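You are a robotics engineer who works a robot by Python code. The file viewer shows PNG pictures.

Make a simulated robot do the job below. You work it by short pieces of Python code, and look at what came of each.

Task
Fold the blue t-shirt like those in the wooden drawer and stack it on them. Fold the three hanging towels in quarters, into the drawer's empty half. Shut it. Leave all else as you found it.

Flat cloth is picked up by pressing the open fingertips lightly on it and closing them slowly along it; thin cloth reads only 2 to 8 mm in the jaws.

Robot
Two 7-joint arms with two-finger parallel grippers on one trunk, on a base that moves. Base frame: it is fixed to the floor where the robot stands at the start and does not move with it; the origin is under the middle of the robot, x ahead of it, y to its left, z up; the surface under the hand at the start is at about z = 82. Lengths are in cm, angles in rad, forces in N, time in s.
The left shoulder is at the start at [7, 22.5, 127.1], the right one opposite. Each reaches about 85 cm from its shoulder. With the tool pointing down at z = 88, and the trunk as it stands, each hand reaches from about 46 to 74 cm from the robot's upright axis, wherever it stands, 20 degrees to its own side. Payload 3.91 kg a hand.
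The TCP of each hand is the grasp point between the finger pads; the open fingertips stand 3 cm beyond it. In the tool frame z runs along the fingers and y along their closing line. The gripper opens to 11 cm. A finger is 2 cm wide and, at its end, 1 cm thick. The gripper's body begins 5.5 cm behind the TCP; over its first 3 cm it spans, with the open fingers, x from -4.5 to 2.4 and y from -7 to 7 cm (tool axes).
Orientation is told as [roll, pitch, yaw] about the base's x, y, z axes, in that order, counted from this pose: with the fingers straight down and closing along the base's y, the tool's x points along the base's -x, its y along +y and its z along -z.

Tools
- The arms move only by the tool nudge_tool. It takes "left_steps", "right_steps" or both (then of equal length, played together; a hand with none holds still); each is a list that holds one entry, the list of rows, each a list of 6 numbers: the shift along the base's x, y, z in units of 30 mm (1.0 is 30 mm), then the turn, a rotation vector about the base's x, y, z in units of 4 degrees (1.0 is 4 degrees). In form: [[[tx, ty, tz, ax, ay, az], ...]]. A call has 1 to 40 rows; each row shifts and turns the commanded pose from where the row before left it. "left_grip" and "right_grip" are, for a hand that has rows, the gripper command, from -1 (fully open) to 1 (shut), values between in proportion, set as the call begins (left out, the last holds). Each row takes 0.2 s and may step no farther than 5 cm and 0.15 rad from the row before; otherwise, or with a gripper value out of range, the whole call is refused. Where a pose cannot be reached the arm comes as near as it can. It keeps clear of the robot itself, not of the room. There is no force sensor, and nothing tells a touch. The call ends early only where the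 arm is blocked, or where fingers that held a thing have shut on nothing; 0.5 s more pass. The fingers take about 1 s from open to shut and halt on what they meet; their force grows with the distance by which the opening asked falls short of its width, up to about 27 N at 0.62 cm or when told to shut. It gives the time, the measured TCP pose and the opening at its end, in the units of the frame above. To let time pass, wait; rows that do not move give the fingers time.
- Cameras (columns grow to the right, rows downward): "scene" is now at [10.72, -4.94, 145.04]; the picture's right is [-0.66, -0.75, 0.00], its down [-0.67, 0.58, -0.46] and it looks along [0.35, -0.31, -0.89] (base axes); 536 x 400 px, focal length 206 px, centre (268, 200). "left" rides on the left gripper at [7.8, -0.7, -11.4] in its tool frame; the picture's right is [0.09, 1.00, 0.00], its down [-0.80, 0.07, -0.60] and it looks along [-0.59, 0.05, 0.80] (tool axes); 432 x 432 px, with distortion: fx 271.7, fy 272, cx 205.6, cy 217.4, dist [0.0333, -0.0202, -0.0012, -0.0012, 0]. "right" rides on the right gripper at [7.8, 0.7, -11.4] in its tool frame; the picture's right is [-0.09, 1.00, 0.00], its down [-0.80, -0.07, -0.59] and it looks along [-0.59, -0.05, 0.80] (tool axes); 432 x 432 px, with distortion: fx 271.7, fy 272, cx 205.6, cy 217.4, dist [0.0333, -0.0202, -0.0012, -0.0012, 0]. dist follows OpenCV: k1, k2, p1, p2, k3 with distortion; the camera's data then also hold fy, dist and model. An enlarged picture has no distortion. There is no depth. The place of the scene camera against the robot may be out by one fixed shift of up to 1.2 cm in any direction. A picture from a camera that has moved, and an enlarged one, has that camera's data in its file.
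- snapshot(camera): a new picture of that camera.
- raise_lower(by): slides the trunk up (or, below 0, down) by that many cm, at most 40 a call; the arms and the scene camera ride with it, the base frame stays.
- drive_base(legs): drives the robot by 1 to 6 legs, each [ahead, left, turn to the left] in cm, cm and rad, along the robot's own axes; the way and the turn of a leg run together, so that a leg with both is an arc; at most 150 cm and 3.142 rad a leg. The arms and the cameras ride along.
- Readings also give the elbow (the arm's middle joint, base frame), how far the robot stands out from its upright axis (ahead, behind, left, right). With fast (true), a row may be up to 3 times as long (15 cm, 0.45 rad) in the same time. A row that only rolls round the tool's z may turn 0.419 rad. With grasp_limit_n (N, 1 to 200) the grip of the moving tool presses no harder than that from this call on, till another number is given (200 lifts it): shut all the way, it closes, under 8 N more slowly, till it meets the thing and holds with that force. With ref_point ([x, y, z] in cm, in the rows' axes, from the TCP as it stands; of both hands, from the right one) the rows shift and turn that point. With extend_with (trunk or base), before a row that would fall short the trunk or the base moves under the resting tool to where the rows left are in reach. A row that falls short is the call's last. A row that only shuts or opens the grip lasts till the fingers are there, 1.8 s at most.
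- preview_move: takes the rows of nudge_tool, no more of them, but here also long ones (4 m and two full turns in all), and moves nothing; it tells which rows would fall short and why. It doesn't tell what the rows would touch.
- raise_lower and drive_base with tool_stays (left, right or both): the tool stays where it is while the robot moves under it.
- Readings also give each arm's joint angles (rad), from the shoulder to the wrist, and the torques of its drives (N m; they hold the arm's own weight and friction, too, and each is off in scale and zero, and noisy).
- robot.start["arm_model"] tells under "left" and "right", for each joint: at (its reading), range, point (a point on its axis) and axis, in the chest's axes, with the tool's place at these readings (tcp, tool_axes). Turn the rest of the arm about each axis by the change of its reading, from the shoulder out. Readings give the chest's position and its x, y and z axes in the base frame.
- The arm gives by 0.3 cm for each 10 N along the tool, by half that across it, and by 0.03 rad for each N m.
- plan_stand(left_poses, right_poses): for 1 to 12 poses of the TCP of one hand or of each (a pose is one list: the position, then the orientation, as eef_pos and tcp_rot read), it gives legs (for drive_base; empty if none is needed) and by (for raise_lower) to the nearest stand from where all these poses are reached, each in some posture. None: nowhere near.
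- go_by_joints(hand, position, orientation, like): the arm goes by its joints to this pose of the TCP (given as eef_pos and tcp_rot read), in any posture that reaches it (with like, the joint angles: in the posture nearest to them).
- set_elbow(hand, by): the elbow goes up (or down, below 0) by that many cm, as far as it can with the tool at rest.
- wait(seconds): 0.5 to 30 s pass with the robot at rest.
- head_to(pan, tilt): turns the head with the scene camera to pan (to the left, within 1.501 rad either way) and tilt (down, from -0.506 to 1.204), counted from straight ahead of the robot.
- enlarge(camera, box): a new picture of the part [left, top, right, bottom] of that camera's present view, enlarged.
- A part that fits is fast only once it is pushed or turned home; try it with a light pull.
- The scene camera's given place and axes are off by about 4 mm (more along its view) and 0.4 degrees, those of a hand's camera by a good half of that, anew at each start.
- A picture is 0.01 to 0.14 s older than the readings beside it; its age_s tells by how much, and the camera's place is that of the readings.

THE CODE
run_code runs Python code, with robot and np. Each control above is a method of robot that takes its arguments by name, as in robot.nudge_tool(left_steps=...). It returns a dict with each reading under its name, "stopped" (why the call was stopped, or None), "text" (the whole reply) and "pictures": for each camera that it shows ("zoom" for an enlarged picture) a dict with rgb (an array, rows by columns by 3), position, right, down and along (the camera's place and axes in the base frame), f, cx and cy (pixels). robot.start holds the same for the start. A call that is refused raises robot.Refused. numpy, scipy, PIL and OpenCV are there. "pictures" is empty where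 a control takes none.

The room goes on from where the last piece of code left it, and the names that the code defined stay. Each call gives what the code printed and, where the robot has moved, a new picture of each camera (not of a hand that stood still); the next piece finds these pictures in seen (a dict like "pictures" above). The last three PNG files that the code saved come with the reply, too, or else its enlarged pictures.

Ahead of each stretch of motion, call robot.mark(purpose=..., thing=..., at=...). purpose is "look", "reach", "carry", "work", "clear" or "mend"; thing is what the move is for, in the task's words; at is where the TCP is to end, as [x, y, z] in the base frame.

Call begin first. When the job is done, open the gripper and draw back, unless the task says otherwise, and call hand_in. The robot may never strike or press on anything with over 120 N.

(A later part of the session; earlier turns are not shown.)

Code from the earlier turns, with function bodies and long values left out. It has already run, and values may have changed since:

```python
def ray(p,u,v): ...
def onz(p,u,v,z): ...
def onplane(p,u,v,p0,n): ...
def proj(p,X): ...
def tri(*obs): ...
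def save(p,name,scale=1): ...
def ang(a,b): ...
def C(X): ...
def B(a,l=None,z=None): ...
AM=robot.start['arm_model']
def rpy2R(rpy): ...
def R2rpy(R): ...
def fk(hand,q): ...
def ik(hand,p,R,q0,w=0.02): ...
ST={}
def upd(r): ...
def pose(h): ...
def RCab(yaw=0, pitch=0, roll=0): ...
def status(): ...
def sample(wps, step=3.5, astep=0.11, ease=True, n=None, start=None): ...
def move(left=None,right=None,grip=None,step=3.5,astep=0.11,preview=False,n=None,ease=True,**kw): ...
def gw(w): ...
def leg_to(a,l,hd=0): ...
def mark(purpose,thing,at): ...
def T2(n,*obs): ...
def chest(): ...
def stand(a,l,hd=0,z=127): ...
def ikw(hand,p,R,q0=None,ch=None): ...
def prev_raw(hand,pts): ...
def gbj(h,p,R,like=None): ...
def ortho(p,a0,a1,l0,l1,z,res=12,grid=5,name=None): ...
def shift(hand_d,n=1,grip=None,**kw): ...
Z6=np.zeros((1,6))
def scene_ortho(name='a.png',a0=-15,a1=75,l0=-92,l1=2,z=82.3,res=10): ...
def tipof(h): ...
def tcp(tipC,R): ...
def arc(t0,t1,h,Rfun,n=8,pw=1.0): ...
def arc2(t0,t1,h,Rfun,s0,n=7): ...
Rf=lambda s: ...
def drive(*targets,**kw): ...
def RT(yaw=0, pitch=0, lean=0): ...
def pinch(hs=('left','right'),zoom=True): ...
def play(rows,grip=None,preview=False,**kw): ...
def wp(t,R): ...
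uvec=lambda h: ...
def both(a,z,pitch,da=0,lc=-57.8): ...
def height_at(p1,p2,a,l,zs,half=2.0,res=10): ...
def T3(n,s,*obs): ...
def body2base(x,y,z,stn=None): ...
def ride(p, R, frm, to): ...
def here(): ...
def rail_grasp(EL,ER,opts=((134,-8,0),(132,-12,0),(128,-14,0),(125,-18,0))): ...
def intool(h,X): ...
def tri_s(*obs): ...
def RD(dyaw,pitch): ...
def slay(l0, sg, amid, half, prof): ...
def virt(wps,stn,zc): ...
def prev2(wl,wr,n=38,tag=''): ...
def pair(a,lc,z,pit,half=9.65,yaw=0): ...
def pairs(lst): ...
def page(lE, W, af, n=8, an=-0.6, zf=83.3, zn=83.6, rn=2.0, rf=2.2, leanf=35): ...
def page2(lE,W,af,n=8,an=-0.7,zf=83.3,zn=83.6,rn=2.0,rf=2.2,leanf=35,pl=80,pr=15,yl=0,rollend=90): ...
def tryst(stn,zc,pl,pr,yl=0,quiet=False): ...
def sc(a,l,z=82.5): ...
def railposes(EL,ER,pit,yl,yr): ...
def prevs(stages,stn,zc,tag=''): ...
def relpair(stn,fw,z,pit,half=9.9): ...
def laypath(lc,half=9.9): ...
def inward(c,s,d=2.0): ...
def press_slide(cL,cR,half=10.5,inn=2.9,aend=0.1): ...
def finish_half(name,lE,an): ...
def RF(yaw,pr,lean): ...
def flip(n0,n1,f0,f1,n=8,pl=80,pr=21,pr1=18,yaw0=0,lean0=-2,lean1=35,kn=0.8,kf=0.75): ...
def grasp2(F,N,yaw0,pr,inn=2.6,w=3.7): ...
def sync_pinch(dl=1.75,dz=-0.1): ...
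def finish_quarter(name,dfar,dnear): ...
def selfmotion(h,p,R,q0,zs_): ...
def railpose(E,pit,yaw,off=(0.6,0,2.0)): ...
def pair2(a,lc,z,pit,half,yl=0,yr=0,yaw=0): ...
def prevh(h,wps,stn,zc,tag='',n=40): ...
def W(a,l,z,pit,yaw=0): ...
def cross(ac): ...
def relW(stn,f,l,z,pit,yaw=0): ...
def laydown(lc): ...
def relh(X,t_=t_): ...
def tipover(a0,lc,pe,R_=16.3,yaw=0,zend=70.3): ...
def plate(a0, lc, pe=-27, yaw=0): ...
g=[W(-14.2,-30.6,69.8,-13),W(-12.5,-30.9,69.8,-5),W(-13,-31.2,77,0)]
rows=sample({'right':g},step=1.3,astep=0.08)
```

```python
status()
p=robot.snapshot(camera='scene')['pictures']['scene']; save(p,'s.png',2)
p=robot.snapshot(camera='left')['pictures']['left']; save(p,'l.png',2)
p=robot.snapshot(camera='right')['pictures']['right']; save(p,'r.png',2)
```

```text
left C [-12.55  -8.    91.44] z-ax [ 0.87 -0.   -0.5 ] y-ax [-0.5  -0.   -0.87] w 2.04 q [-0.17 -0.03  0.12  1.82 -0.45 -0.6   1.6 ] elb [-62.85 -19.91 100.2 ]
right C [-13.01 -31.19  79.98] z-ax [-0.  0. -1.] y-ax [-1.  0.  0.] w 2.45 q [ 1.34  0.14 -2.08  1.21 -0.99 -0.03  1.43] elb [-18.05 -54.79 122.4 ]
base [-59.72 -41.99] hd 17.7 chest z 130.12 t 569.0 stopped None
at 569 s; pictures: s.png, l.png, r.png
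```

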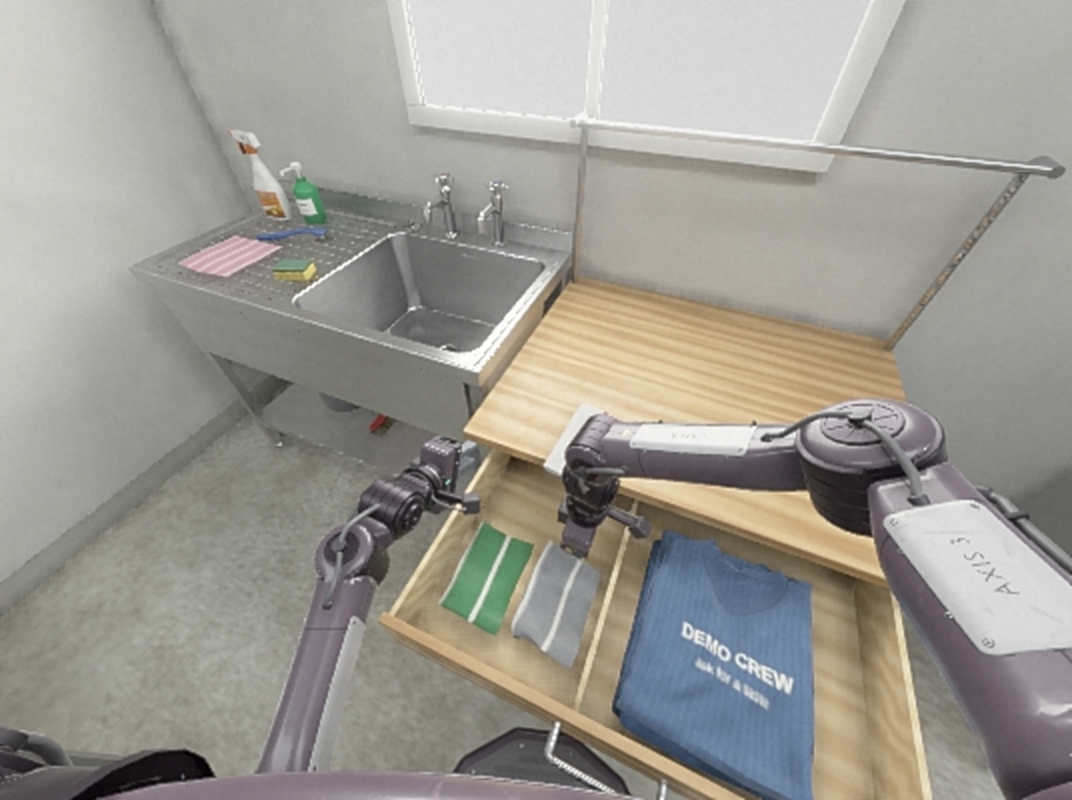

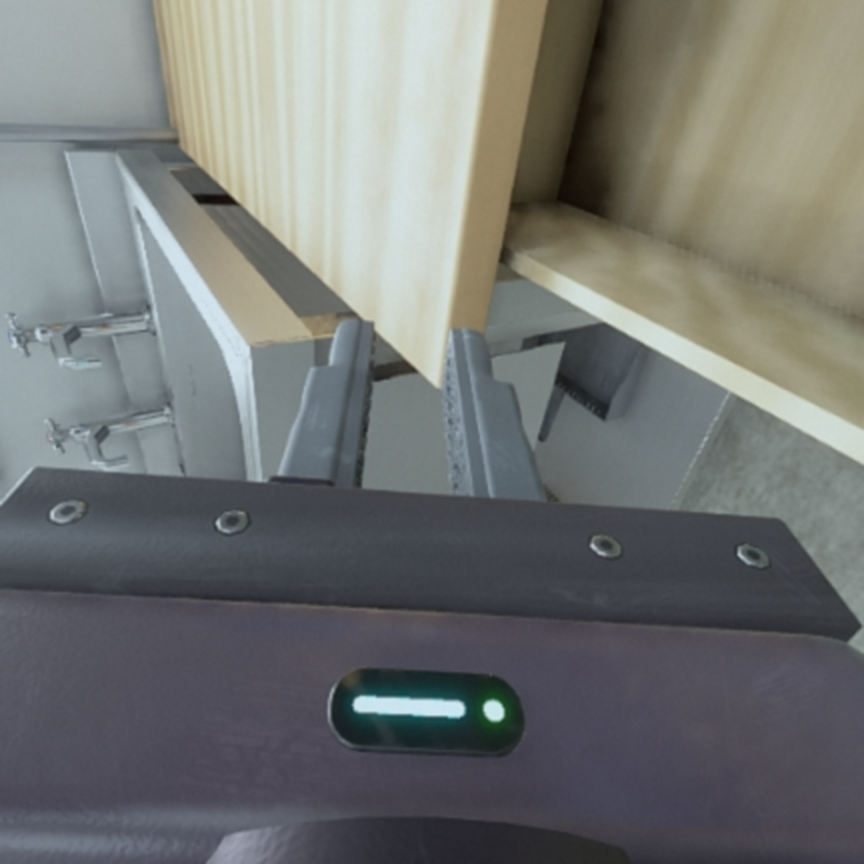

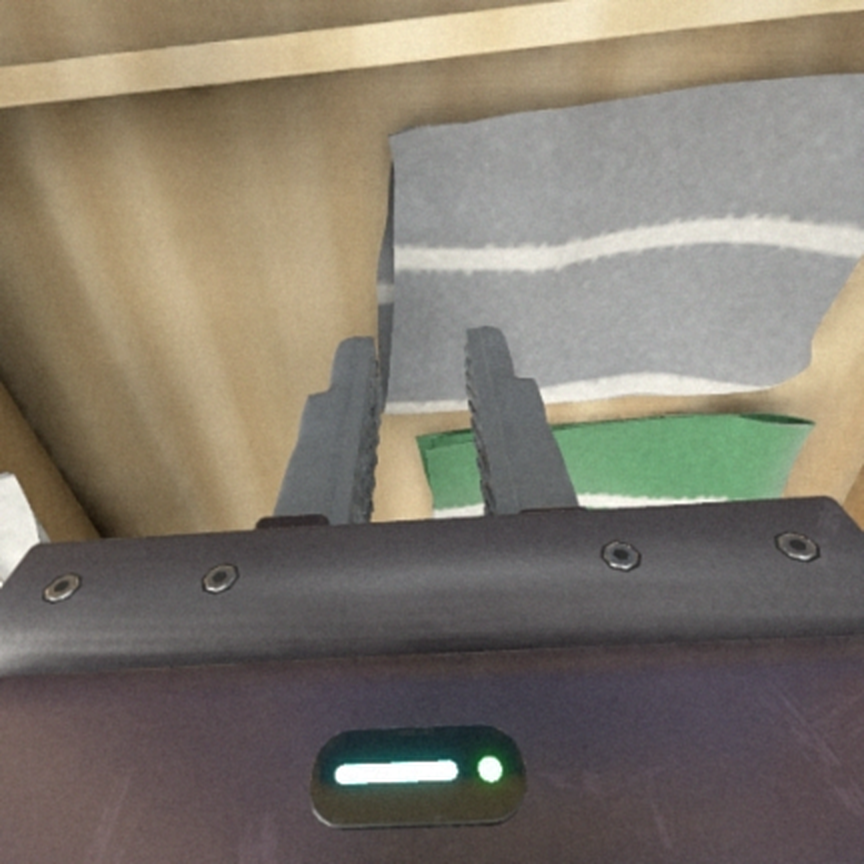

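```python
def lpath(variant):
    pre=[W(-10,-8,90,60),W(-10,-12,88,66),W(-8,-25.5,83.3,80),W(-0.8,-25.5,82.1,80),W(0,-25.5,88,68),W(3,-25.3,96,52)]
    return pre+variant+[W(-6.5,-11.5,86.3,-2,-90)]+plate(-6.5,-11.5,-22,-90)
V={'a':[W(5,-24,102,35,-10),W(1,-18,103,12,-50),W(-6.5,-12,99,0,-90)],
   'b':[W(6,-24,102,25,0),W(2,-18,103,0,-30),W(-6.5,-12,99,0,-90)],
   'c':[W(5,-22,102,45,-30),W(0,-14,103,40,-70),W(-6.5,-12,97,20,-90)],
   'd':[W(6,-20,102,45,-10),W(0,-12,101,30,-45),W(-6.5,-11.5,93,10,-85)],}
for k,v in V.items():
    wl=lpath(v)
    wr=[W(-15,-34,88,5),W(-20,-60,98,25)]+[(None,None)]*(len(wl)-2)
    prev2(wl,wr,tag=k)
```

```text
a 25 left hand would fall short: row 23, 24, 25 (row 23: the arm would meet the robot's body; short by 1.8 cm and 0.035 rad | right hand would fall short: row 5, 6, 7, 8, 9, 10, 11, 12, 13, 14, 15, 16, 17, 18, 19, 20, 21, 22, 23, 24, 25 (row 5: joint 4, 5 at its end ; short by 2.5 cm and 0.035 rad
b 26 left hand would fall short: row 19, 20, 21, 22, 23, 26 (row 19: the arm would meet the robot's body; short by 0.6 cm and 0.052 rad | right hand would fall short: row 5, 6, 7, 8, 9, 10, 11, 12, 13, 14, 15, 16, 17, 18, 19, 20, 21, 22, 23, 24, 25, 26 (row 5: joint 4, 5 at its end ; short by 2.5 cm and 0.035 rad
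c 24 left hand would fall short: row 23, 24 (row 23: the arm would meet the robot's body; short by 5.6 cm and 0.052 rad | right hand would fall short: row 5, 6, 7, 8, 9, 10, 11, 12, 13, 14, 15, 16, 17, 18, 19, 20, 21, 22, 23, 24 (row 5: joint 4, 5 at its end ; short by 2.3 cm and 0.035 rad
d 23 left hand would fall short: row 22, 23 (row 22: the arm would meet the robot's body; short by 5.7 cm and 0.052 rad | right hand would fall short: row 5, 6, 7, 8, 9, 10, 11, 12, 13, 14, 15, 16, 17, 18, 19, 20, 21, 22, 23 (row 5: joint 4, 5 at its end ; short by 2.5 cm and 0.035 rad
at 569 s; pictures: scene
```

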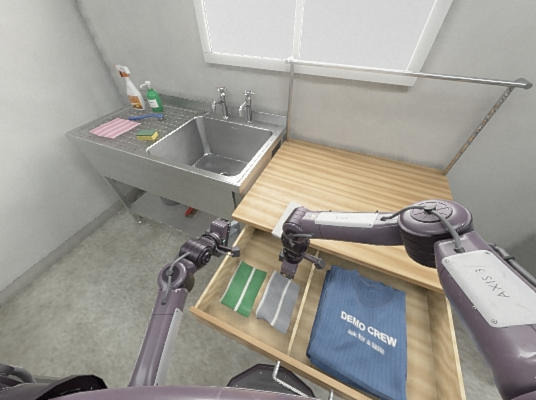

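```python
def chest_at(stn,zc):
    c,Rc=chest();p,R=ride(c,Rc,here(),stn);p=p.copy();p[2]=zc;return p,R
def postures(hand,p,R,stn,zc,N=40,seed=0):
    rng=np.random.default_rng(seed);lo,hi=np.array(AM[hand]['range']).T;out=[]
    ch=chest_at(stn,zc)
    for i in range(N):
        q,e,er,el=ikw(hand,p,R,rng.uniform(lo,hi),ch)
        if e<0.15 and er<0.01:
            elc=fk(hand,q)[2][3]
            out.append((q,el,elc))
    out.sort(key=lambda x:x[0][2]);return out
np.set_printoptions(precision=2,suppress=True,linewidth=170)
for nm,w in (('end',W(-6.5,-26.3,70.6,-22,-90)),('hang',W(-6.5,-11.5,86.3,-2,-90)),('clamp',W(-0.8,-25.5,82.1,80))):
    print(nm)
    for q,el,elc in postures('left',*w,here(),130.1)[::2]: print(q,el,elc)
```

```text
end
hang
[ 1.68  0.04 -2.54  1.01 -0.77  0.53  2.41] [-31.49  -8.9  131.63] [36.64 22.69  1.67]
[ 1.46  0.15 -1.98  0.82 -1.19  0.16  2.  ] [-32.67  -6.42 125.91] [36.3  25.42 -4.04]
[ 1.26  0.17 -1.42  0.69 -1.39 -0.31  1.73] [-33.89  -6.35 121.05] [35.17 25.85 -8.91]
[ 1.18  0.16 -1.18  0.65 -1.44 -0.52  1.64] [-34.38  -6.72 119.32] [ 34.6   25.65 -10.65]
[ 1.18  0.16 -1.18  0.65 -1.44 -0.52  1.64] [-34.38  -6.72 119.32] [ 34.6   25.65 -10.65]
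[ 0.82 -0.01 -0.14  0.74 -1.32 -1.52  1.11] [-37.66 -11.58 111.11] [ 30.03  22.02 -18.87]
[ 0.8  -0.03 -0.1   0.78 -1.27 -1.55  1.05] [-38.   -12.05 110.56] [ 29.56  21.69 -19.42]
clamp
[ 1.02  0.04 -2.54  0.96  0.83 -0.88 -2.96] [-36.57 -10.36 112.97] [ 31.43  22.86 -17.  ]
[ 1.02  0.04 -2.54  0.96  0.83 -0.88 -2.96] [-36.57 -10.36 112.97] [ 31.43  22.86 -17.  ]
[ 1.02  0.04 -2.54  0.96  0.83 -0.88 -2.96] [-36.57 -10.36 112.97] [ 31.43  22.86 -17.  ]
[ 1.02  0.05 -2.52  0.96  0.84 -0.87 -2.97] [-36.69 -10.29 112.85] [ 31.34  22.96 -17.13]
[ 1.02  0.05 -2.52  0.96  0.84 -0.87 -2.97] [-36.69 -10.29 112.85] [ 31.34  22.96 -17.13]
[ 1.02  0.05 -2.52  0.96  0.84 -0.87 -2.97] [-36.69 -10.29 112.85] [ 31.34  22.96 -17.13]
[ 0.57  0.19 -1.61  0.96  0.83 -0.26  2.54] [-45.96  -9.66 104.87] [ 22.73  26.39 -25.14]
[ 0.16  0.   -0.7   1.07  0.36  0.15  1.8 ] [-53.89 -17.26 100.65] [ 12.88  21.56 -29.39]
[ 0.04 -0.2  -0.29  1.1   0.02  0.21  1.4 ] [-55.19 -23.26 100.87] [  9.8   16.24 -29.18]
[ 0.02 -0.37  0.02  1.09 -0.24  0.18  1.09] [-54.4  -27.6  102.16] [  9.23  11.87 -27.9 ]
at 569 s; pictures: none, as the robot has not moved
```

```python
for stn,zc in [(here(),124),(here(),120),((-54,-42,17.7),126),((-54,-36,10),126),((-54,-36,0),126),((-54,-42,0),126),((-54,-42,0),122),((-54,-46,10),122)]:
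    print(stn,zc)
    for nm,w in (('end',W(-6.5,-26.3,70.6,-22,-90)),):
        o=postures('left',*w,stn,zc,N=16)
        for q,el,elc in ([o[0],o[len(o)//2],o[-1]] if o else []): print('  ',q,el,elc)
```

```text
(np.float64(-59.71543541983067), np.float64(-41.98737515754031), np.float64(17.66123547635099)) 124
   [ 0.9  -0.37 -0.89  0.26 -0.52 -1.27  0.98] [-35.16 -22.98 107.96] [ 28.93  10.41 -15.93]
   [ 0.73 -0.35 -0.81  0.46  0.17 -1.4   0.32] [-37.94 -23.27 104.36] [ 26.2   10.97 -19.54]
   [ 0.73 -0.37 -0.8   0.44  0.25 -1.38  0.24] [-37.92 -23.75 104.51] [ 26.07  10.52 -19.39]
(np.float64(-59.71543541983067), np.float64(-41.98737515754031), np.float64(17.66123547635099)) 120
   [ 1.01 -0.37 -0.95  0.25 -0.95 -1.23  1.37] [-33.62 -22.55 106.5 ] [ 30.51  10.35 -13.39]
   [ 0.69 -0.26 -0.83  0.72  0.09 -1.57  0.38] [-38.93 -20.91  98.83] [ 25.99  13.52 -21.07]
   [ 0.71 -0.25 -0.8   0.72 -0.17 -1.56  0.6 ] [-38.52 -20.33  99.17] [ 26.55  13.95 -20.73]
(-54, -42, 17.7) 126
   [ 0.98 -0.37 -1.51  0.27 -1.2  -0.77  1.86] [-28.92 -23.23 110.91] [ 29.36  10.   -14.97]
   [ 0.55 -0.14 -0.9   0.86 -0.16 -1.52  0.68] [-36.98 -18.56 101.47] [ 23.14  16.91 -24.44]
   [ 0.55 -0.14 -0.9   0.86 -0.18 -1.52  0.7 ] [-36.94 -18.53 101.5 ] [ 23.19  16.92 -24.41]
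(-54, -36, 10) 126
   [ 0.99 -0.37 -1.59  0.29 -1.28 -0.68  2.07] [-26.55 -20.75 111.04] [ 29.44  10.   -14.85]
   [ 0.52 -0.13 -0.86  0.9  -0.27 -1.58  0.88] [-34.59 -14.66 101.02] [ 22.62  17.4  -24.89]
   [ 0.55 -0.13 -0.84  0.87 -0.47 -1.56  1.06] [-33.86 -14.66 101.52] [ 23.34  17.27 -24.39]
(-54, -36, 0) 126
   [ 1.22 -0.13 -2.17  0.82 -1.27 -0.09  2.65] [-19.73 -18.47 114.78] [ 34.02  17.27 -11.09]
   [ 0.39  0.04 -0.8   1.14  0.13 -1.65  0.58] [-34.48 -13.21  98.67] [ 19.34  22.55 -27.25]
   [ 0.39  0.05 -0.76  1.14 -0.07 -1.65  0.74] [-34.38 -13.05  98.71] [ 19.43  22.71 -27.21]
(-54, -42, 0) 126
   [ 1.3   0.03 -2.26  1.03 -1.18 -0.07  2.7 ] [-18.45 -19.58 116.82] [35.29 22.15 -9.04]
   [ 0.32  0.15 -0.74  1.25  0.28 -1.64  0.37] [-36.25 -15.89  98.09] [ 17.58  25.87 -27.84]
   [ 0.34  0.14 -0.59  1.22 -0.51 -1.64  1.01] [-35.48 -15.81  98.41] [ 18.34  25.95 -27.52]
(-54, -42, 0) 122
   [ 1.54 -0.05 -2.52  1.25 -1.03  0.16  2.92] [-17.25 -21.57 119.42] [36.47 20.15 -2.44]
   [ 0.33  0.19 -0.76  1.38  0.34 -1.76  0.32] [-36.01 -14.68  94.35] [ 17.82  27.08 -27.58]
   [ 0.31  0.18 -0.66  1.39 -0.01 -1.75  0.58] [-36.62 -14.97  94.06] [ 17.2   26.8  -27.86]
(-54, -46, 10) 122
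   [ 1.5  -0.18 -2.54  1.09 -1.03  0.2   2.76] [-21.38 -23.54 118.36] [35.75 16.19 -3.5 ]
   [ 0.41  0.09 -0.67  1.25 -0.32 -1.69  0.73] [-38.23 -18.56  95.07] [ 20.12  24.04 -26.85]
   [ 0.41  0.08 -0.67  1.24 -0.35 -1.69  0.76] [-38.17 -18.6   95.09] [ 20.16  23.99 -26.83]
at 569 s; pictures: none, as the robot has not moved
```

```python
for wr in ([W(-14,-32,85,0),W(-14,-48,96,0)],[W(-14,-32,85,0),W(-13,-50,97,10)],[W(-14,-32,85,0),W(-12,-52,97,20,20)],[W(-14,-32,85,0),W(-16,-50,97,0,30)]):
    play(sample({'right':wr}),preview=True)
```

```text
every row is in reach
every row is in reach
every row is in reach
every row is in reach
at 569 s; pictures: scene
```

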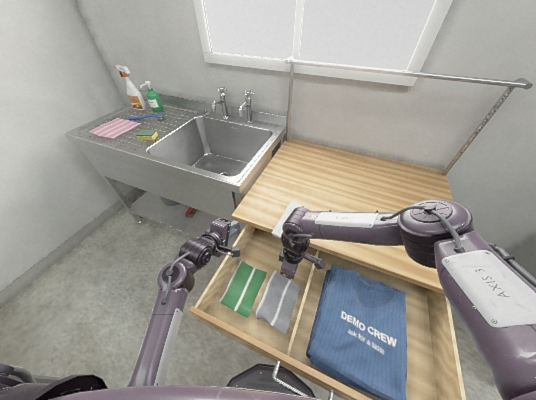

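```python
wr=[W(-14,-32,85,0),W(-14,-50,98,8,15)]
mark('clear','grey towel',wr[-1][0])
r=play(sample({'right':wr}))
status()
zz=scene_ortho('a.png',-42,25,-45,0,69.5,res=14)
save(zz,'z.png',1)
```

```text
left C [-12.52  -8.08  91.45] z-ax [ 0.87 -0.   -0.5 ] y-ax [-0.5  -0.   -0.87] w 2.04 q [-0.17 -0.03  0.12  1.82 -0.45 -0.59  1.6 ] elb [-62.72 -19.87 100.3 ]
right C [-14.42 -50.06 101.03] z-ax [ 0.13  0.04 -0.99] y-ax [-0.96 -0.26 -0.14] w 2.45 q [ 1.86  0.98 -2.01  2.18 -1.26 -0.12  1.21] elb [-22.29 -78.61 134.5 ]
base [-59.72 -41.99] hd 17.7 chest z 130.16 t 572.2 stopped None
at 572 s; pictures: scene, right, a.png, z.png
```

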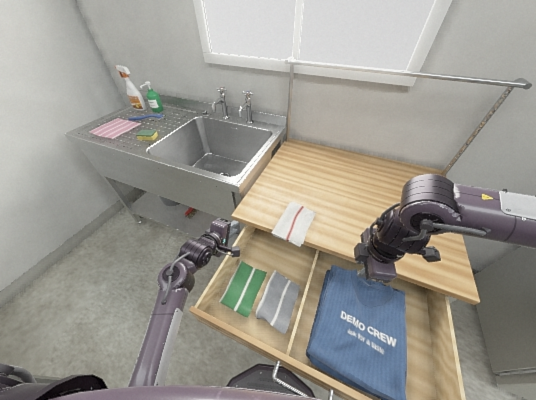

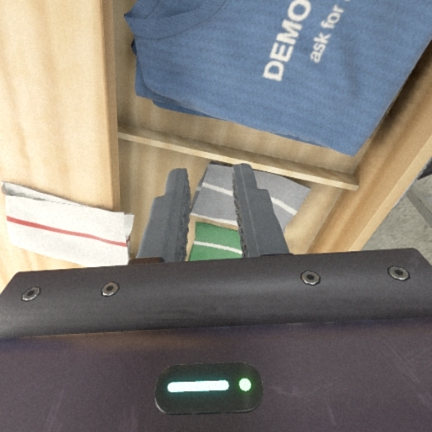

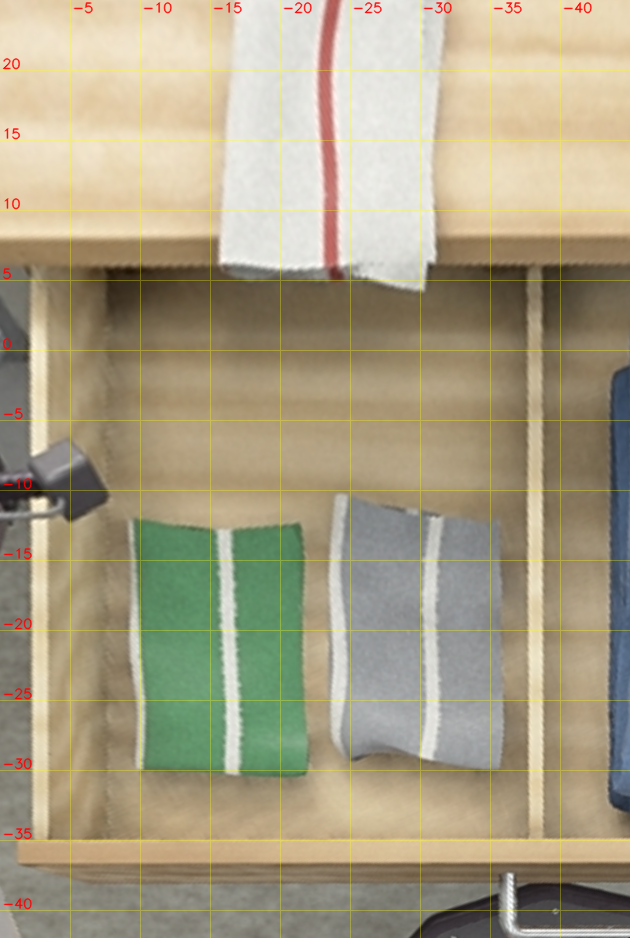

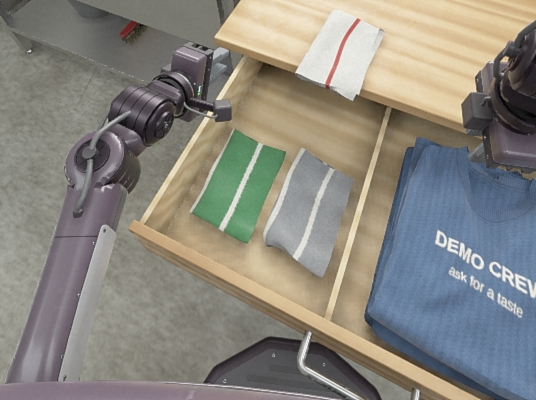

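```python
z1=robot.enlarge(camera='scene',box=[210,250,310,340])['pictures']['zoom'];save(z1,'z1.png',1.6)
z2=robot.enlarge(camera='scene',box=[255,190,335,255])['pictures']['zoom'];save(z2,'z2.png',1.6)
z3=robot.enlarge(camera='right',box=[0,150,160,310])['pictures']['zoom'];save(z3,'z3.png',1.6)
for stn,zc in [((-59.7,-42,0),126),((-57,-42,0),126),((-57,-42,0),124),((-54,-42,0),126)]:
  for k in 'acd':
    wl=virt(lpath(V[k])[2:],stn,zc)
    wr=[(None,None)]*len(wl)
    prev2(wl,wr,tag=str((stn,zc,k)))
```

```text
((-59.7, -42, 0), 126, 'a') 34 left hand would fall short: row 18, 19, 20, 21, 22, 23, 24, 25 (row 18: joint 6 at its end ; short by 0.5 cm and 0.052 rad
((-59.7, -42, 0), 126, 'c') 33 every row is in reach
((-59.7, -42, 0), 126, 'd') 32 every row is in reach
((-57, -42, 0), 126, 'a') 20 left hand would fall short: row 10, 11, 12, 13, 14, 15, 16, 17, 18 (row 10: joint 6 at its end ; short by 0.6 cm and 0.052 rad
((-57, -42, 0), 126, 'c') 37 every row is in reach
((-57, -42, 0), 126, 'd') 36 every row is in reach
((-57, -42, 0), 124, 'a') 38 left hand would fall short: row 19, 20, 21, 22, 23, 24, 25, 26, 27 (row 19: joint 6 at its end ; short by 0.8 cm and 0.07 rad
((-57, -42, 0), 124, 'c') 37 every row is in reach
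((-57, -42, 0), 124, 'd') 35 left hand would fall short: row 14, 15, 16, 17, 18, 19, 20, 21, 22, 23, 24, 25, 26 (row 14: the arm would meet the robot's body; short by 0.7 cm and 0.035 rad
((-54, -42, 0), 126, 'a') 25 left hand would fall short: row 12, 13, 14, 15, 16, 17, 18, 19, 20, 21, 22, 23 (row 12: joint 6 at its end ; short by 0.4 cm and 0.035 rad
((-54, -42, 0), 126, 'c') 24 every row is in reach
((-54, -42, 0), 126, 'd') 23 left hand would fall short: row 10 (row 10: joint 5, 7 at its end ; short by 2.8 cm and 0.175 rad
at 572 s; pictures: scene, z1.png, z2.png, z3.png
```

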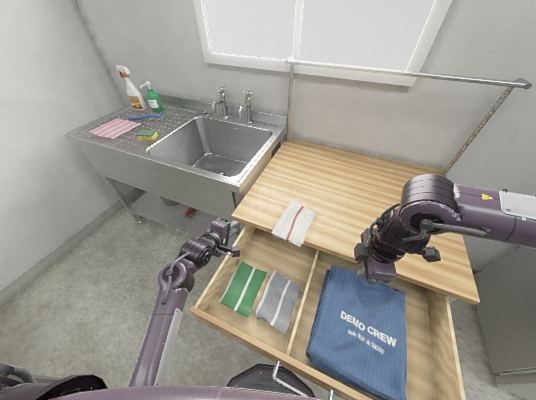

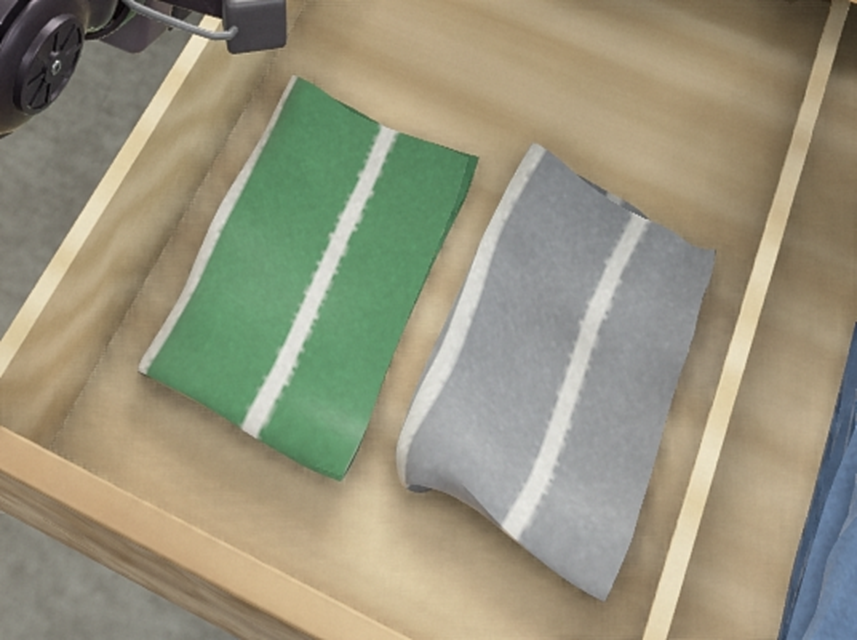

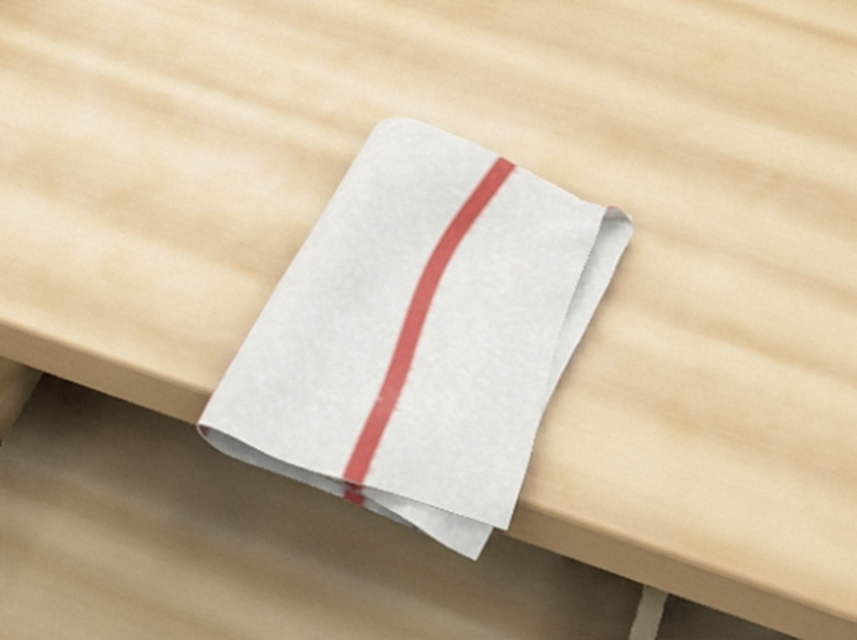

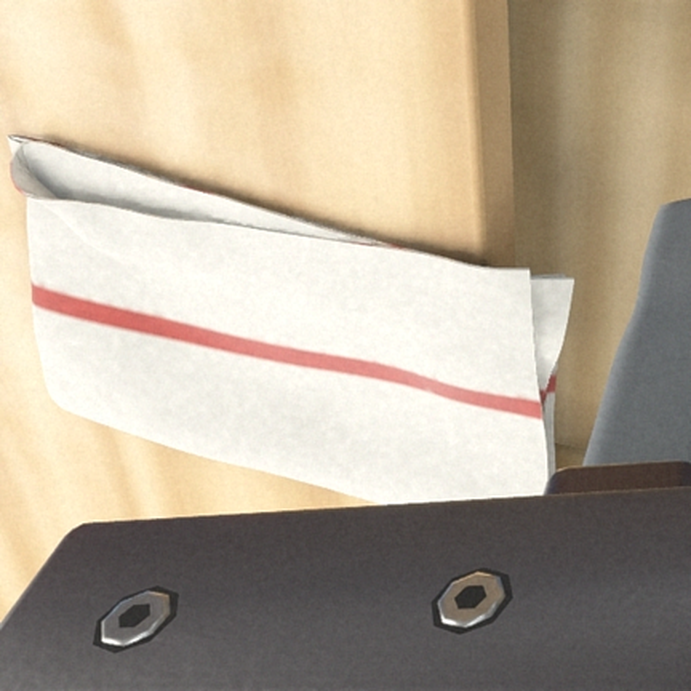

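```python
for stn,zc in [((-59.7,-42,0),130.1),((-57,-42,0),130.1),((-56,-42,0),130.1),((-57,-44,0),130.1),((-57,-44,0),126)]:
  for k in 'cd':
    wl=virt(lpath(V[k])[2:],stn,zc)
    wr=[(None,None)]*len(wl)
    prev2(wl,wr,tag=str((stn,zc,k)))
print(tri_s((z2,510,528,1.6),(z3,529,269,1.6)))
print(tri_s((z2,476,559,1.6),(z3,573,279,1.6)))
print(tri_s((z2,354,483,1.6),(z3,541,408,1.6)))
print(tri_s((z2,507,163,1.6),(z3,33,296,1.6)))
for u,v,z in ((198,428,82.8),(390,118,83),(632,225,82.5)): print(C(onz(z2,u/1.6,v/1.6,z)))
```

```text
((-59.7, -42, 0), 130.1, 'c') 33 every row is in reach
((-59.7, -42, 0), 130.1, 'd') 32 every row is in reach
((-57, -42, 0), 130.1, 'c') 21 every row is in reach
((-57, -42, 0), 130.1, 'd') 20 every row is in reach
((-56, -42, 0), 130.1, 'c') 23 every row is in reach
((-56, -42, 0), 130.1, 'd') 22 every row is in reach
((-57, -44, 0), 130.1, 'c') 21 every row is in reach
((-57, -44, 0), 130.1, 'd') 20 every row is in reach
((-57, -44, 0), 126, 'c') 37 every row is in reach
((-57, -44, 0), 126, 'd') 36 every row is in reach
(array([ -2.31, -32.13,  82.48]), array([0.3, 0.3]))
(array([ -3.49, -31.25,  81.46]), array([0.29, 0.29]))
(array([ -2.84, -25.9 ,  82.69]), array([0.24, 0.24]))
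(array([ 15.47, -26.55,  83.41]), array([0.07, 0.07]))
[ -2.68 -19.22  82.8 ]
[ 16.5  -20.75  83.  ]
[ 15.03 -32.53  82.5 ]
at 572 s; pictures: scene
```

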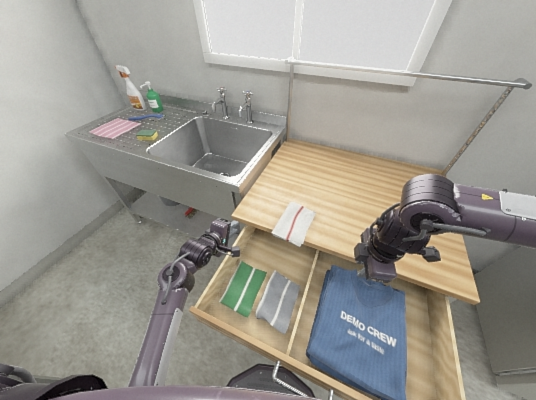

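```python
tgt=W(-7.0,-25.8,83.2,80)
mark('reach','white towel',tgt[0])
r=drive((-58,-43,0),tool_stays='left')
status()
rows=sample({'left':[W(-9,-17,87,70),tgt]})
t=play(rows,preview=True)['text']
if 'every row' in t:
    r=play(rows,grip={'left':gw(5.6)})
    status()
    p=robot.snapshot(camera='left')['pictures']['left'];save(p,'l.png',2);pl0=p
    wl=lpath(V['d'])[3:]
    prev2(wl,[(None,None)]*len(wl),tag='d')
    wl=lpath(V['c'])[3:]
    prev2(wl,[(None,None)]*len(wl),tag='c')
```

```text
left C [-12.4   -8.22  91.49] z-ax [ 0.87 -0.01 -0.5 ] y-ax [-0.5   0.   -0.87] w 2.04 q [-0.44 -0.01  0.48  2.01 -0.56 -0.47  1.79] elb [-62.28 -19.64 102.2 ]
right C [-17.39 -64.6  101.01] z-ax [ 0.14 -0.   -0.99] y-ax [-0.99  0.05 -0.14] w 2.45 q [ 1.86  0.98 -2.01  2.18 -1.26 -0.12  1.21] elb [-33.58 -89.38 134.5 ]
base [-58.2  -42.71] hd 0.0 chest z 130.16 t 575.3 stopped None
every row is in reach
left C [ -9.92 -25.73  83.72] z-ax [ 0.98  0.   -0.17] y-ax [-0.17  0.   -0.98] w 5.64 q [-0.42 -0.14 -0.03  1.61  0.    0.21  1.43] elb [-61.53 -24.54 102.3 ]
right C [-17.41 -64.66 101.  ] z-ax [ 0.14 -0.   -0.99] y-ax [-0.99  0.05 -0.14] w 2.45 q [ 1.86  0.98 -2.01  2.18 -1.26 -0.12  1.21] elb [-33.58 -89.38 134.5 ]
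base [-58.21 -42.71] hd 0.0 chest z 130.2 t 577.9 stopped None
d 28 every row is in reach
c 29 every row is in reach
at 578 s; pictures: scene, right, left, l.png
```

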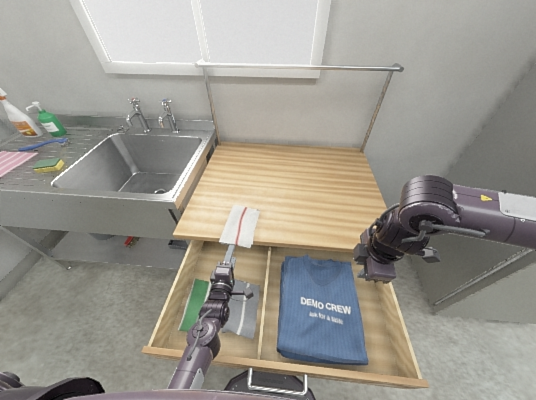

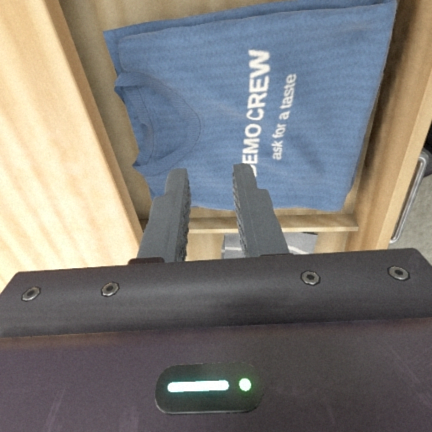

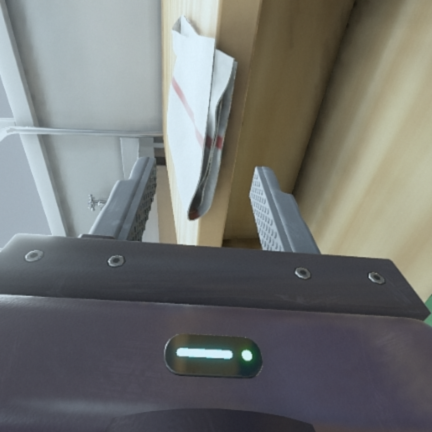

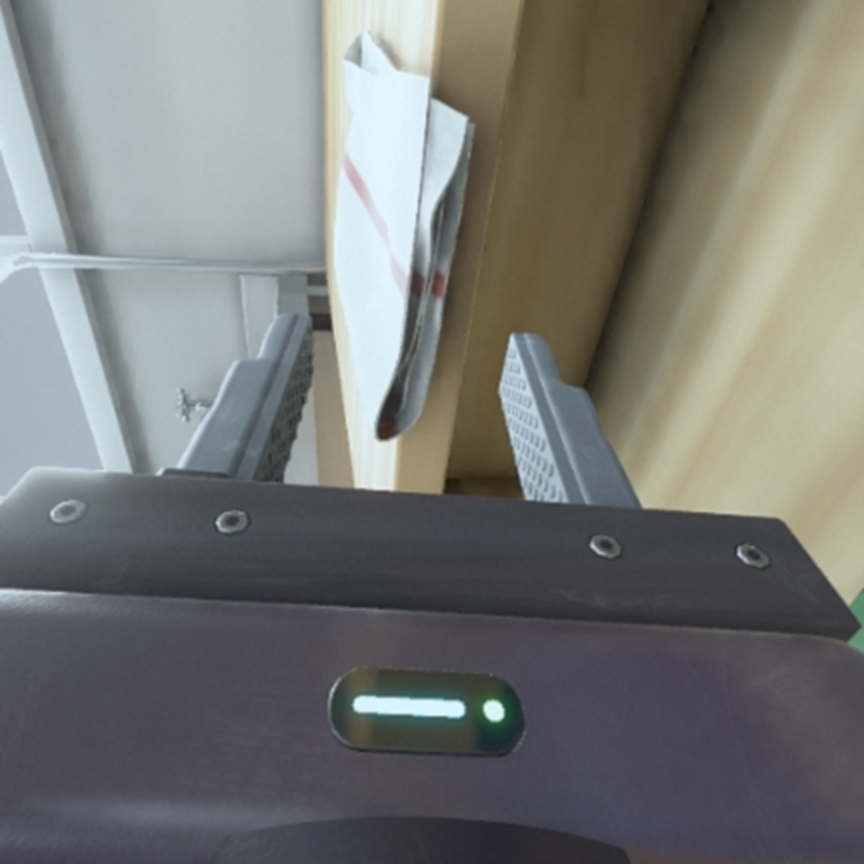

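```python
print('top stripe',tri_s((z2,354,483,1.6),(pl0,411,292,2)))
print('bottom stripe',tri_s((z2,353,501,1.6),(pl0,443,286,2)))
print('top corner',tri_s((z2,510,528,1.6),(pl0,431,77,2)))
print('3rd corner',tri_s((z2,476,559,1.6),(pl0,469,118,2)))
for a in (-0.8,-0.4,0,0.4):
    print(a,2*proj(pl0,[B(a,-30,82),B(a,-30,79),B(a,-19,82),B(a,-19,79),B(a,-40,82),B(a,-40,79)]).round(0).tolist()[0:0] or (2*proj(pl0,[B(a,-33,82),B(a,-33,79),B(a,-14,82),B(a,-14,79)])).round(0).tolist())
```

```text
top stripe (array([ -2.4 , -25.74,  82.4 ]), array([0.05, 0.05]))
bottom stripe (array([ -2.4 , -25.89,  81.21]), array([0.05, 0.05]))
top corner (array([ -1.81, -32.08,  82.24]), array([0.06, 0.06]))
3rd corner (array([ -3.02, -31.23,  81.24]), array([0.09, 0.09]))
-0.8 [[435.0, 41.0], [528.0, 50.0], [394.0, 496.0], [450.0, 493.0]]
-0.4 [[432.0, 40.0], [523.0, 50.0], [393.0, 490.0], [448.0, 487.0]]
0 [[430.0, 40.0], [519.0, 49.0], [392.0, 485.0], [446.0, 482.0]]
0.4 [[427.0, 39.0], [516.0, 48.0], [391.0, 480.0], [445.0, 477.0]]
at 578 s; pictures: none, as the robot has not moved
```

```python
tgt=W(-0.7,-25.9,82.2,80)
mark('reach','white towel',tgt[0])
r=play(sample({'left':[tgt]},step=2.2))
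print(tipof('left'))
pl1=robot.snapshot(camera='left')['pictures']['left'];save(pl1,'l0.png',2)
r=play({'left':np.zeros((1,6))},grip={'left':1})
status()
pl2=robot.snapshot(camera='left')['pictures']['left'];save(pl2,'l.png',2)
```

```text
[ -0.71 -25.92  82.23]
left C [ -3.7  -25.91  82.81] z-ax [ 0.99 -0.   -0.17] y-ax [-0.17  0.   -0.99] w 0.44 q [-0.21 -0.14 -0.01  1.42  0.    0.19  1.44] elb [-55.63 -24.5  100.8 ]
right C [-17.44 -64.67 101.02] z-ax [ 0.14 -0.   -0.99] y-ax [-0.99  0.05 -0.14] w 2.45 q [ 1.86  0.98 -2.01  2.18 -1.26 -0.12  1.21] elb [-33.58 -89.38 134.5 ]
base [-58.21 -42.71] hd 0.0 chest z 130.21 t 580.7 stopped None
at 581 s; pictures: scene, left, l0.png, l.png
```

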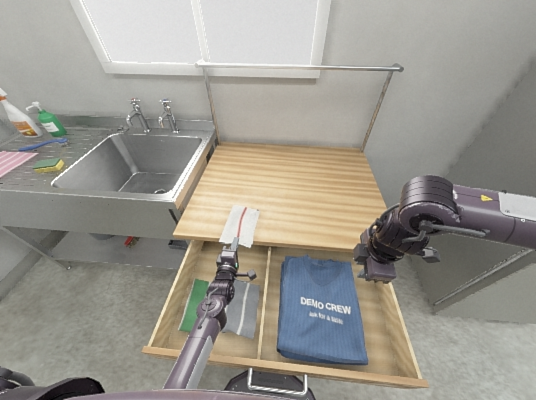

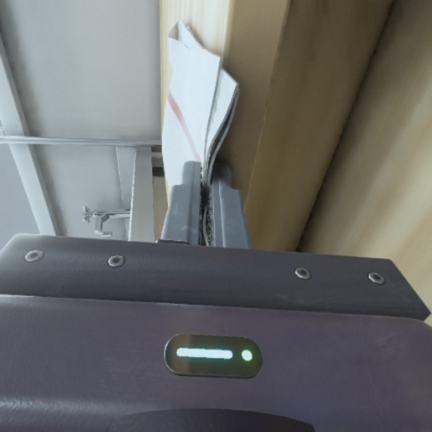

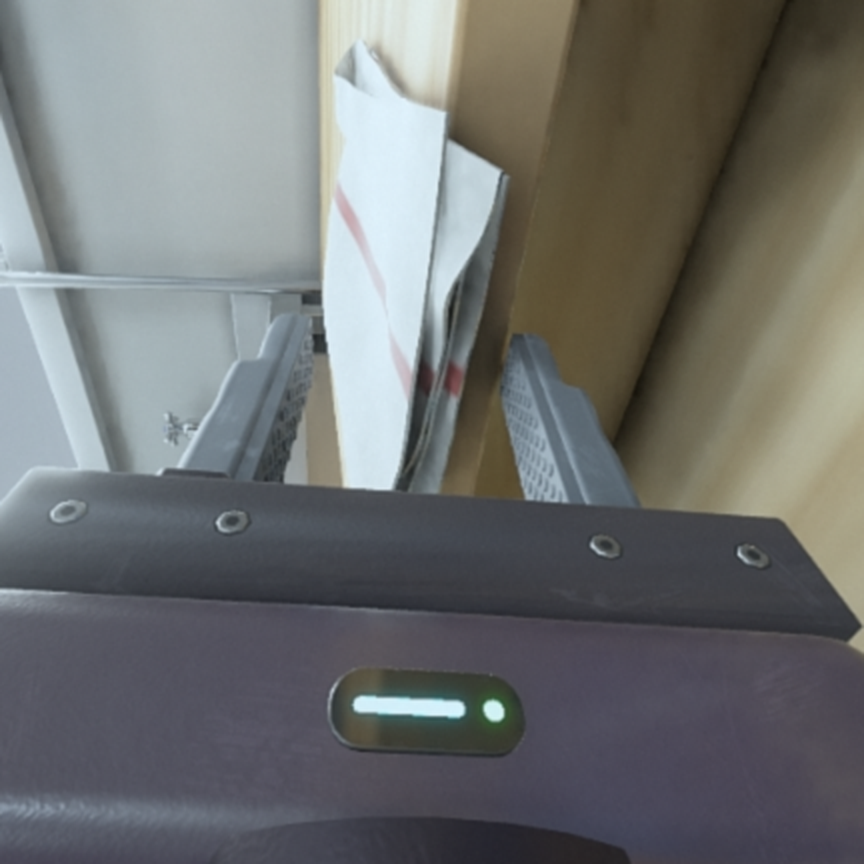

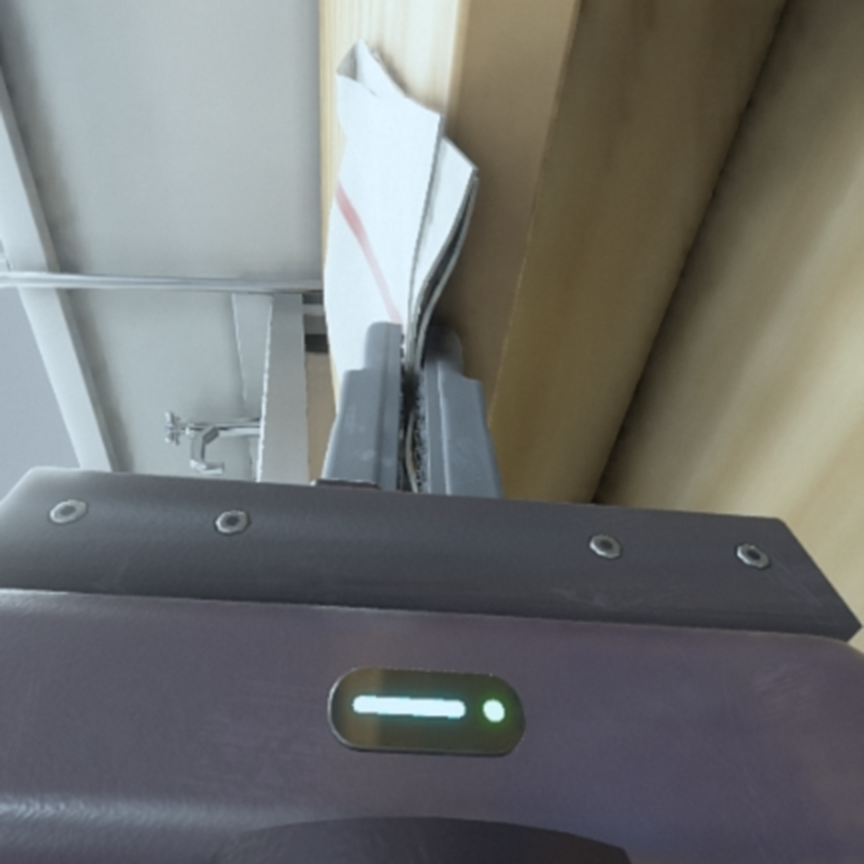

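```python
up=[W(0.3,-25.9,88,68),W(3.5,-25.6,96,52),W(5,-22,101.5,42,-10),W(0,-15,102.5,26,-50),W(-7.3,-12,100.5,10,-88)]
dn=[W(-7.4,-11.7,93,2,-90),W(-7.4,-11.5,86.8,-2,-90)]+plate(-7.4,-11.5,-22,-90)
ok=prev2(up+dn,[(None,None)]*len(up+dn))
if ok:
    mark('carry','white towel',up[-1][0])
    r=play(sample({'left':up},step=2.6,astep=0.1))
    status()
    pl3=robot.snapshot(camera='left')['pictures']['left'];save(pl3,'l.png',2)
    zs=robot.enlarge(camera='scene',box=[140,170,300,330])['pictures']['zoom'];save(zs,'z.png',2)
```

```text
27 every row is in reach
left C [ -7.21 -11.28 103.29] z-ax [ 0.   -0.17 -0.98] y-ax [-0.04  0.98 -0.17] w 0.44 q [ 1.58  1.04 -1.6   1.55 -1.46  0.15  2.13] elb [-34.15   4.45 130.2 ]
right C [-17.41 -64.51 101.04] z-ax [ 0.14 -0.   -0.99] y-ax [-0.99  0.05 -0.14] w 2.45 q [ 1.86  0.98 -2.01  2.19 -1.27 -0.11  1.21] elb [-33.72 -89.43 134.5 ]
base [-58.21 -42.71] hd 0.0 chest z 130.05 t 588.4 stopped None
at 589 s; pictures: scene, left, l.png, z.png
```

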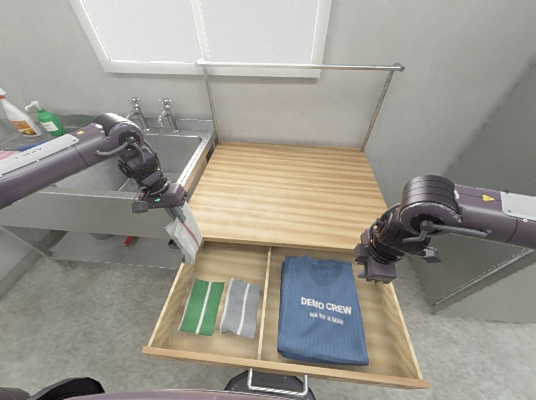

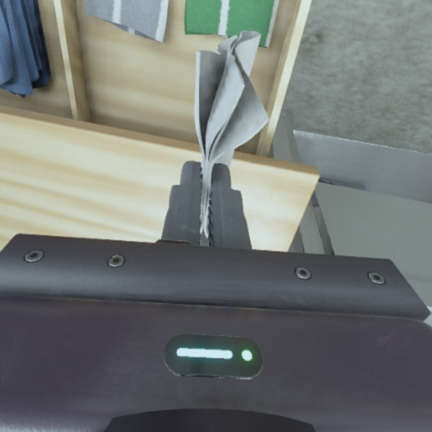

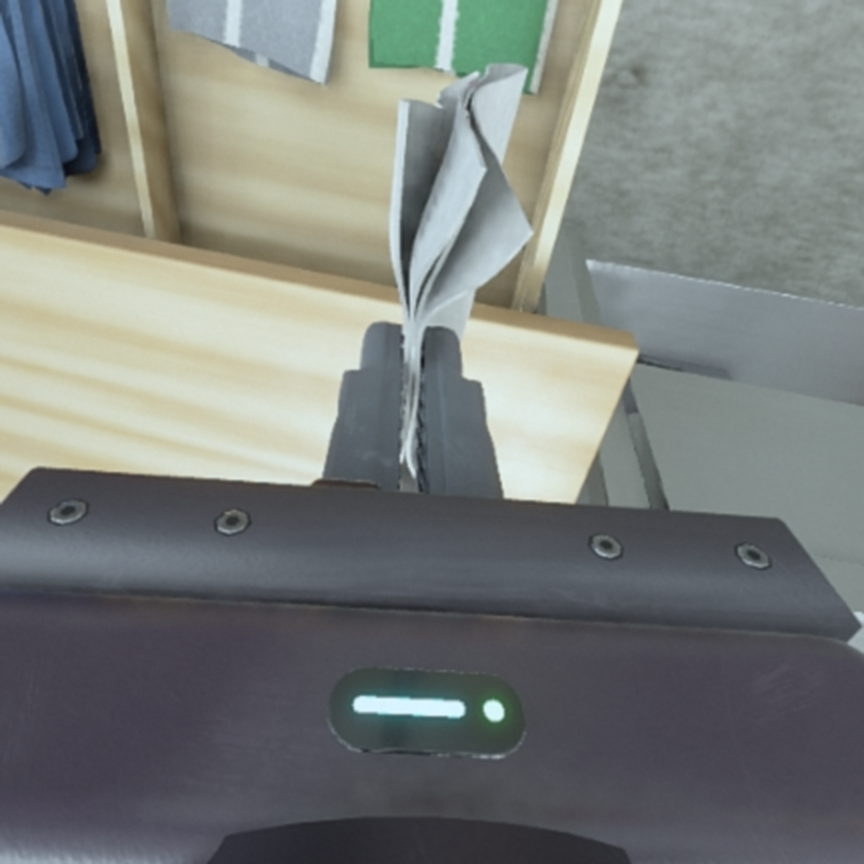

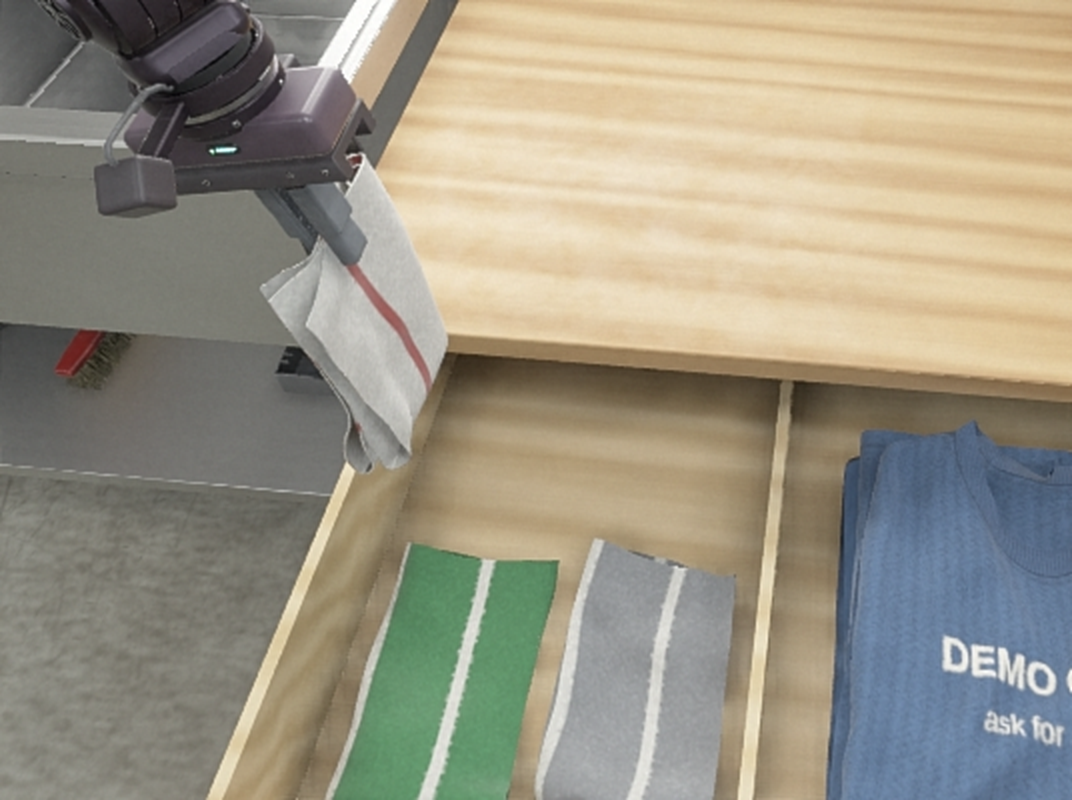

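```python
z4=robot.enlarge(camera='scene',box=[155,195,225,275])['pictures']['zoom'];save(z4,'z.png',2)
z5=robot.enlarge(camera='left',box=[160,20,320,200])['pictures']['zoom'];save(z5,'l.png',1.5)
print(tipof('left'))
print('flared corner',tri_s((zs,262,290,2),(pl3,532,234,2)))
print('top corner',tri_s((zs,307,323,2),(pl3,403,100,2)))
print('bottomA',tri_s((zs,362,470,2),(pl3,524,68,2)))
print('bottomB',tri_s((zs,405,461,2),(pl3,478,73,2)))
print('fold',tri_s((zs,447,348,2),(pl3,462,335,2)))
```

```text
[ -7.2  -11.8  100.34]
flared corner (array([-11.77,  -9.33, 102.67]), array([0.1, 0.1]))
top corner (array([-13.56, -12.49, 102.24]), array([0.25, 0.25]))
bottomA (array([-13.77, -10.39,  84.76]), array([0.35, 0.35]))
bottomB (array([-12.98, -12.66,  84.34]), array([0.76, 0.76]))
fold (array([  1.57, -10.36,  77.94]), array([0.74, 0.74]))
at 589 s; pictures: z.png, l.png
```

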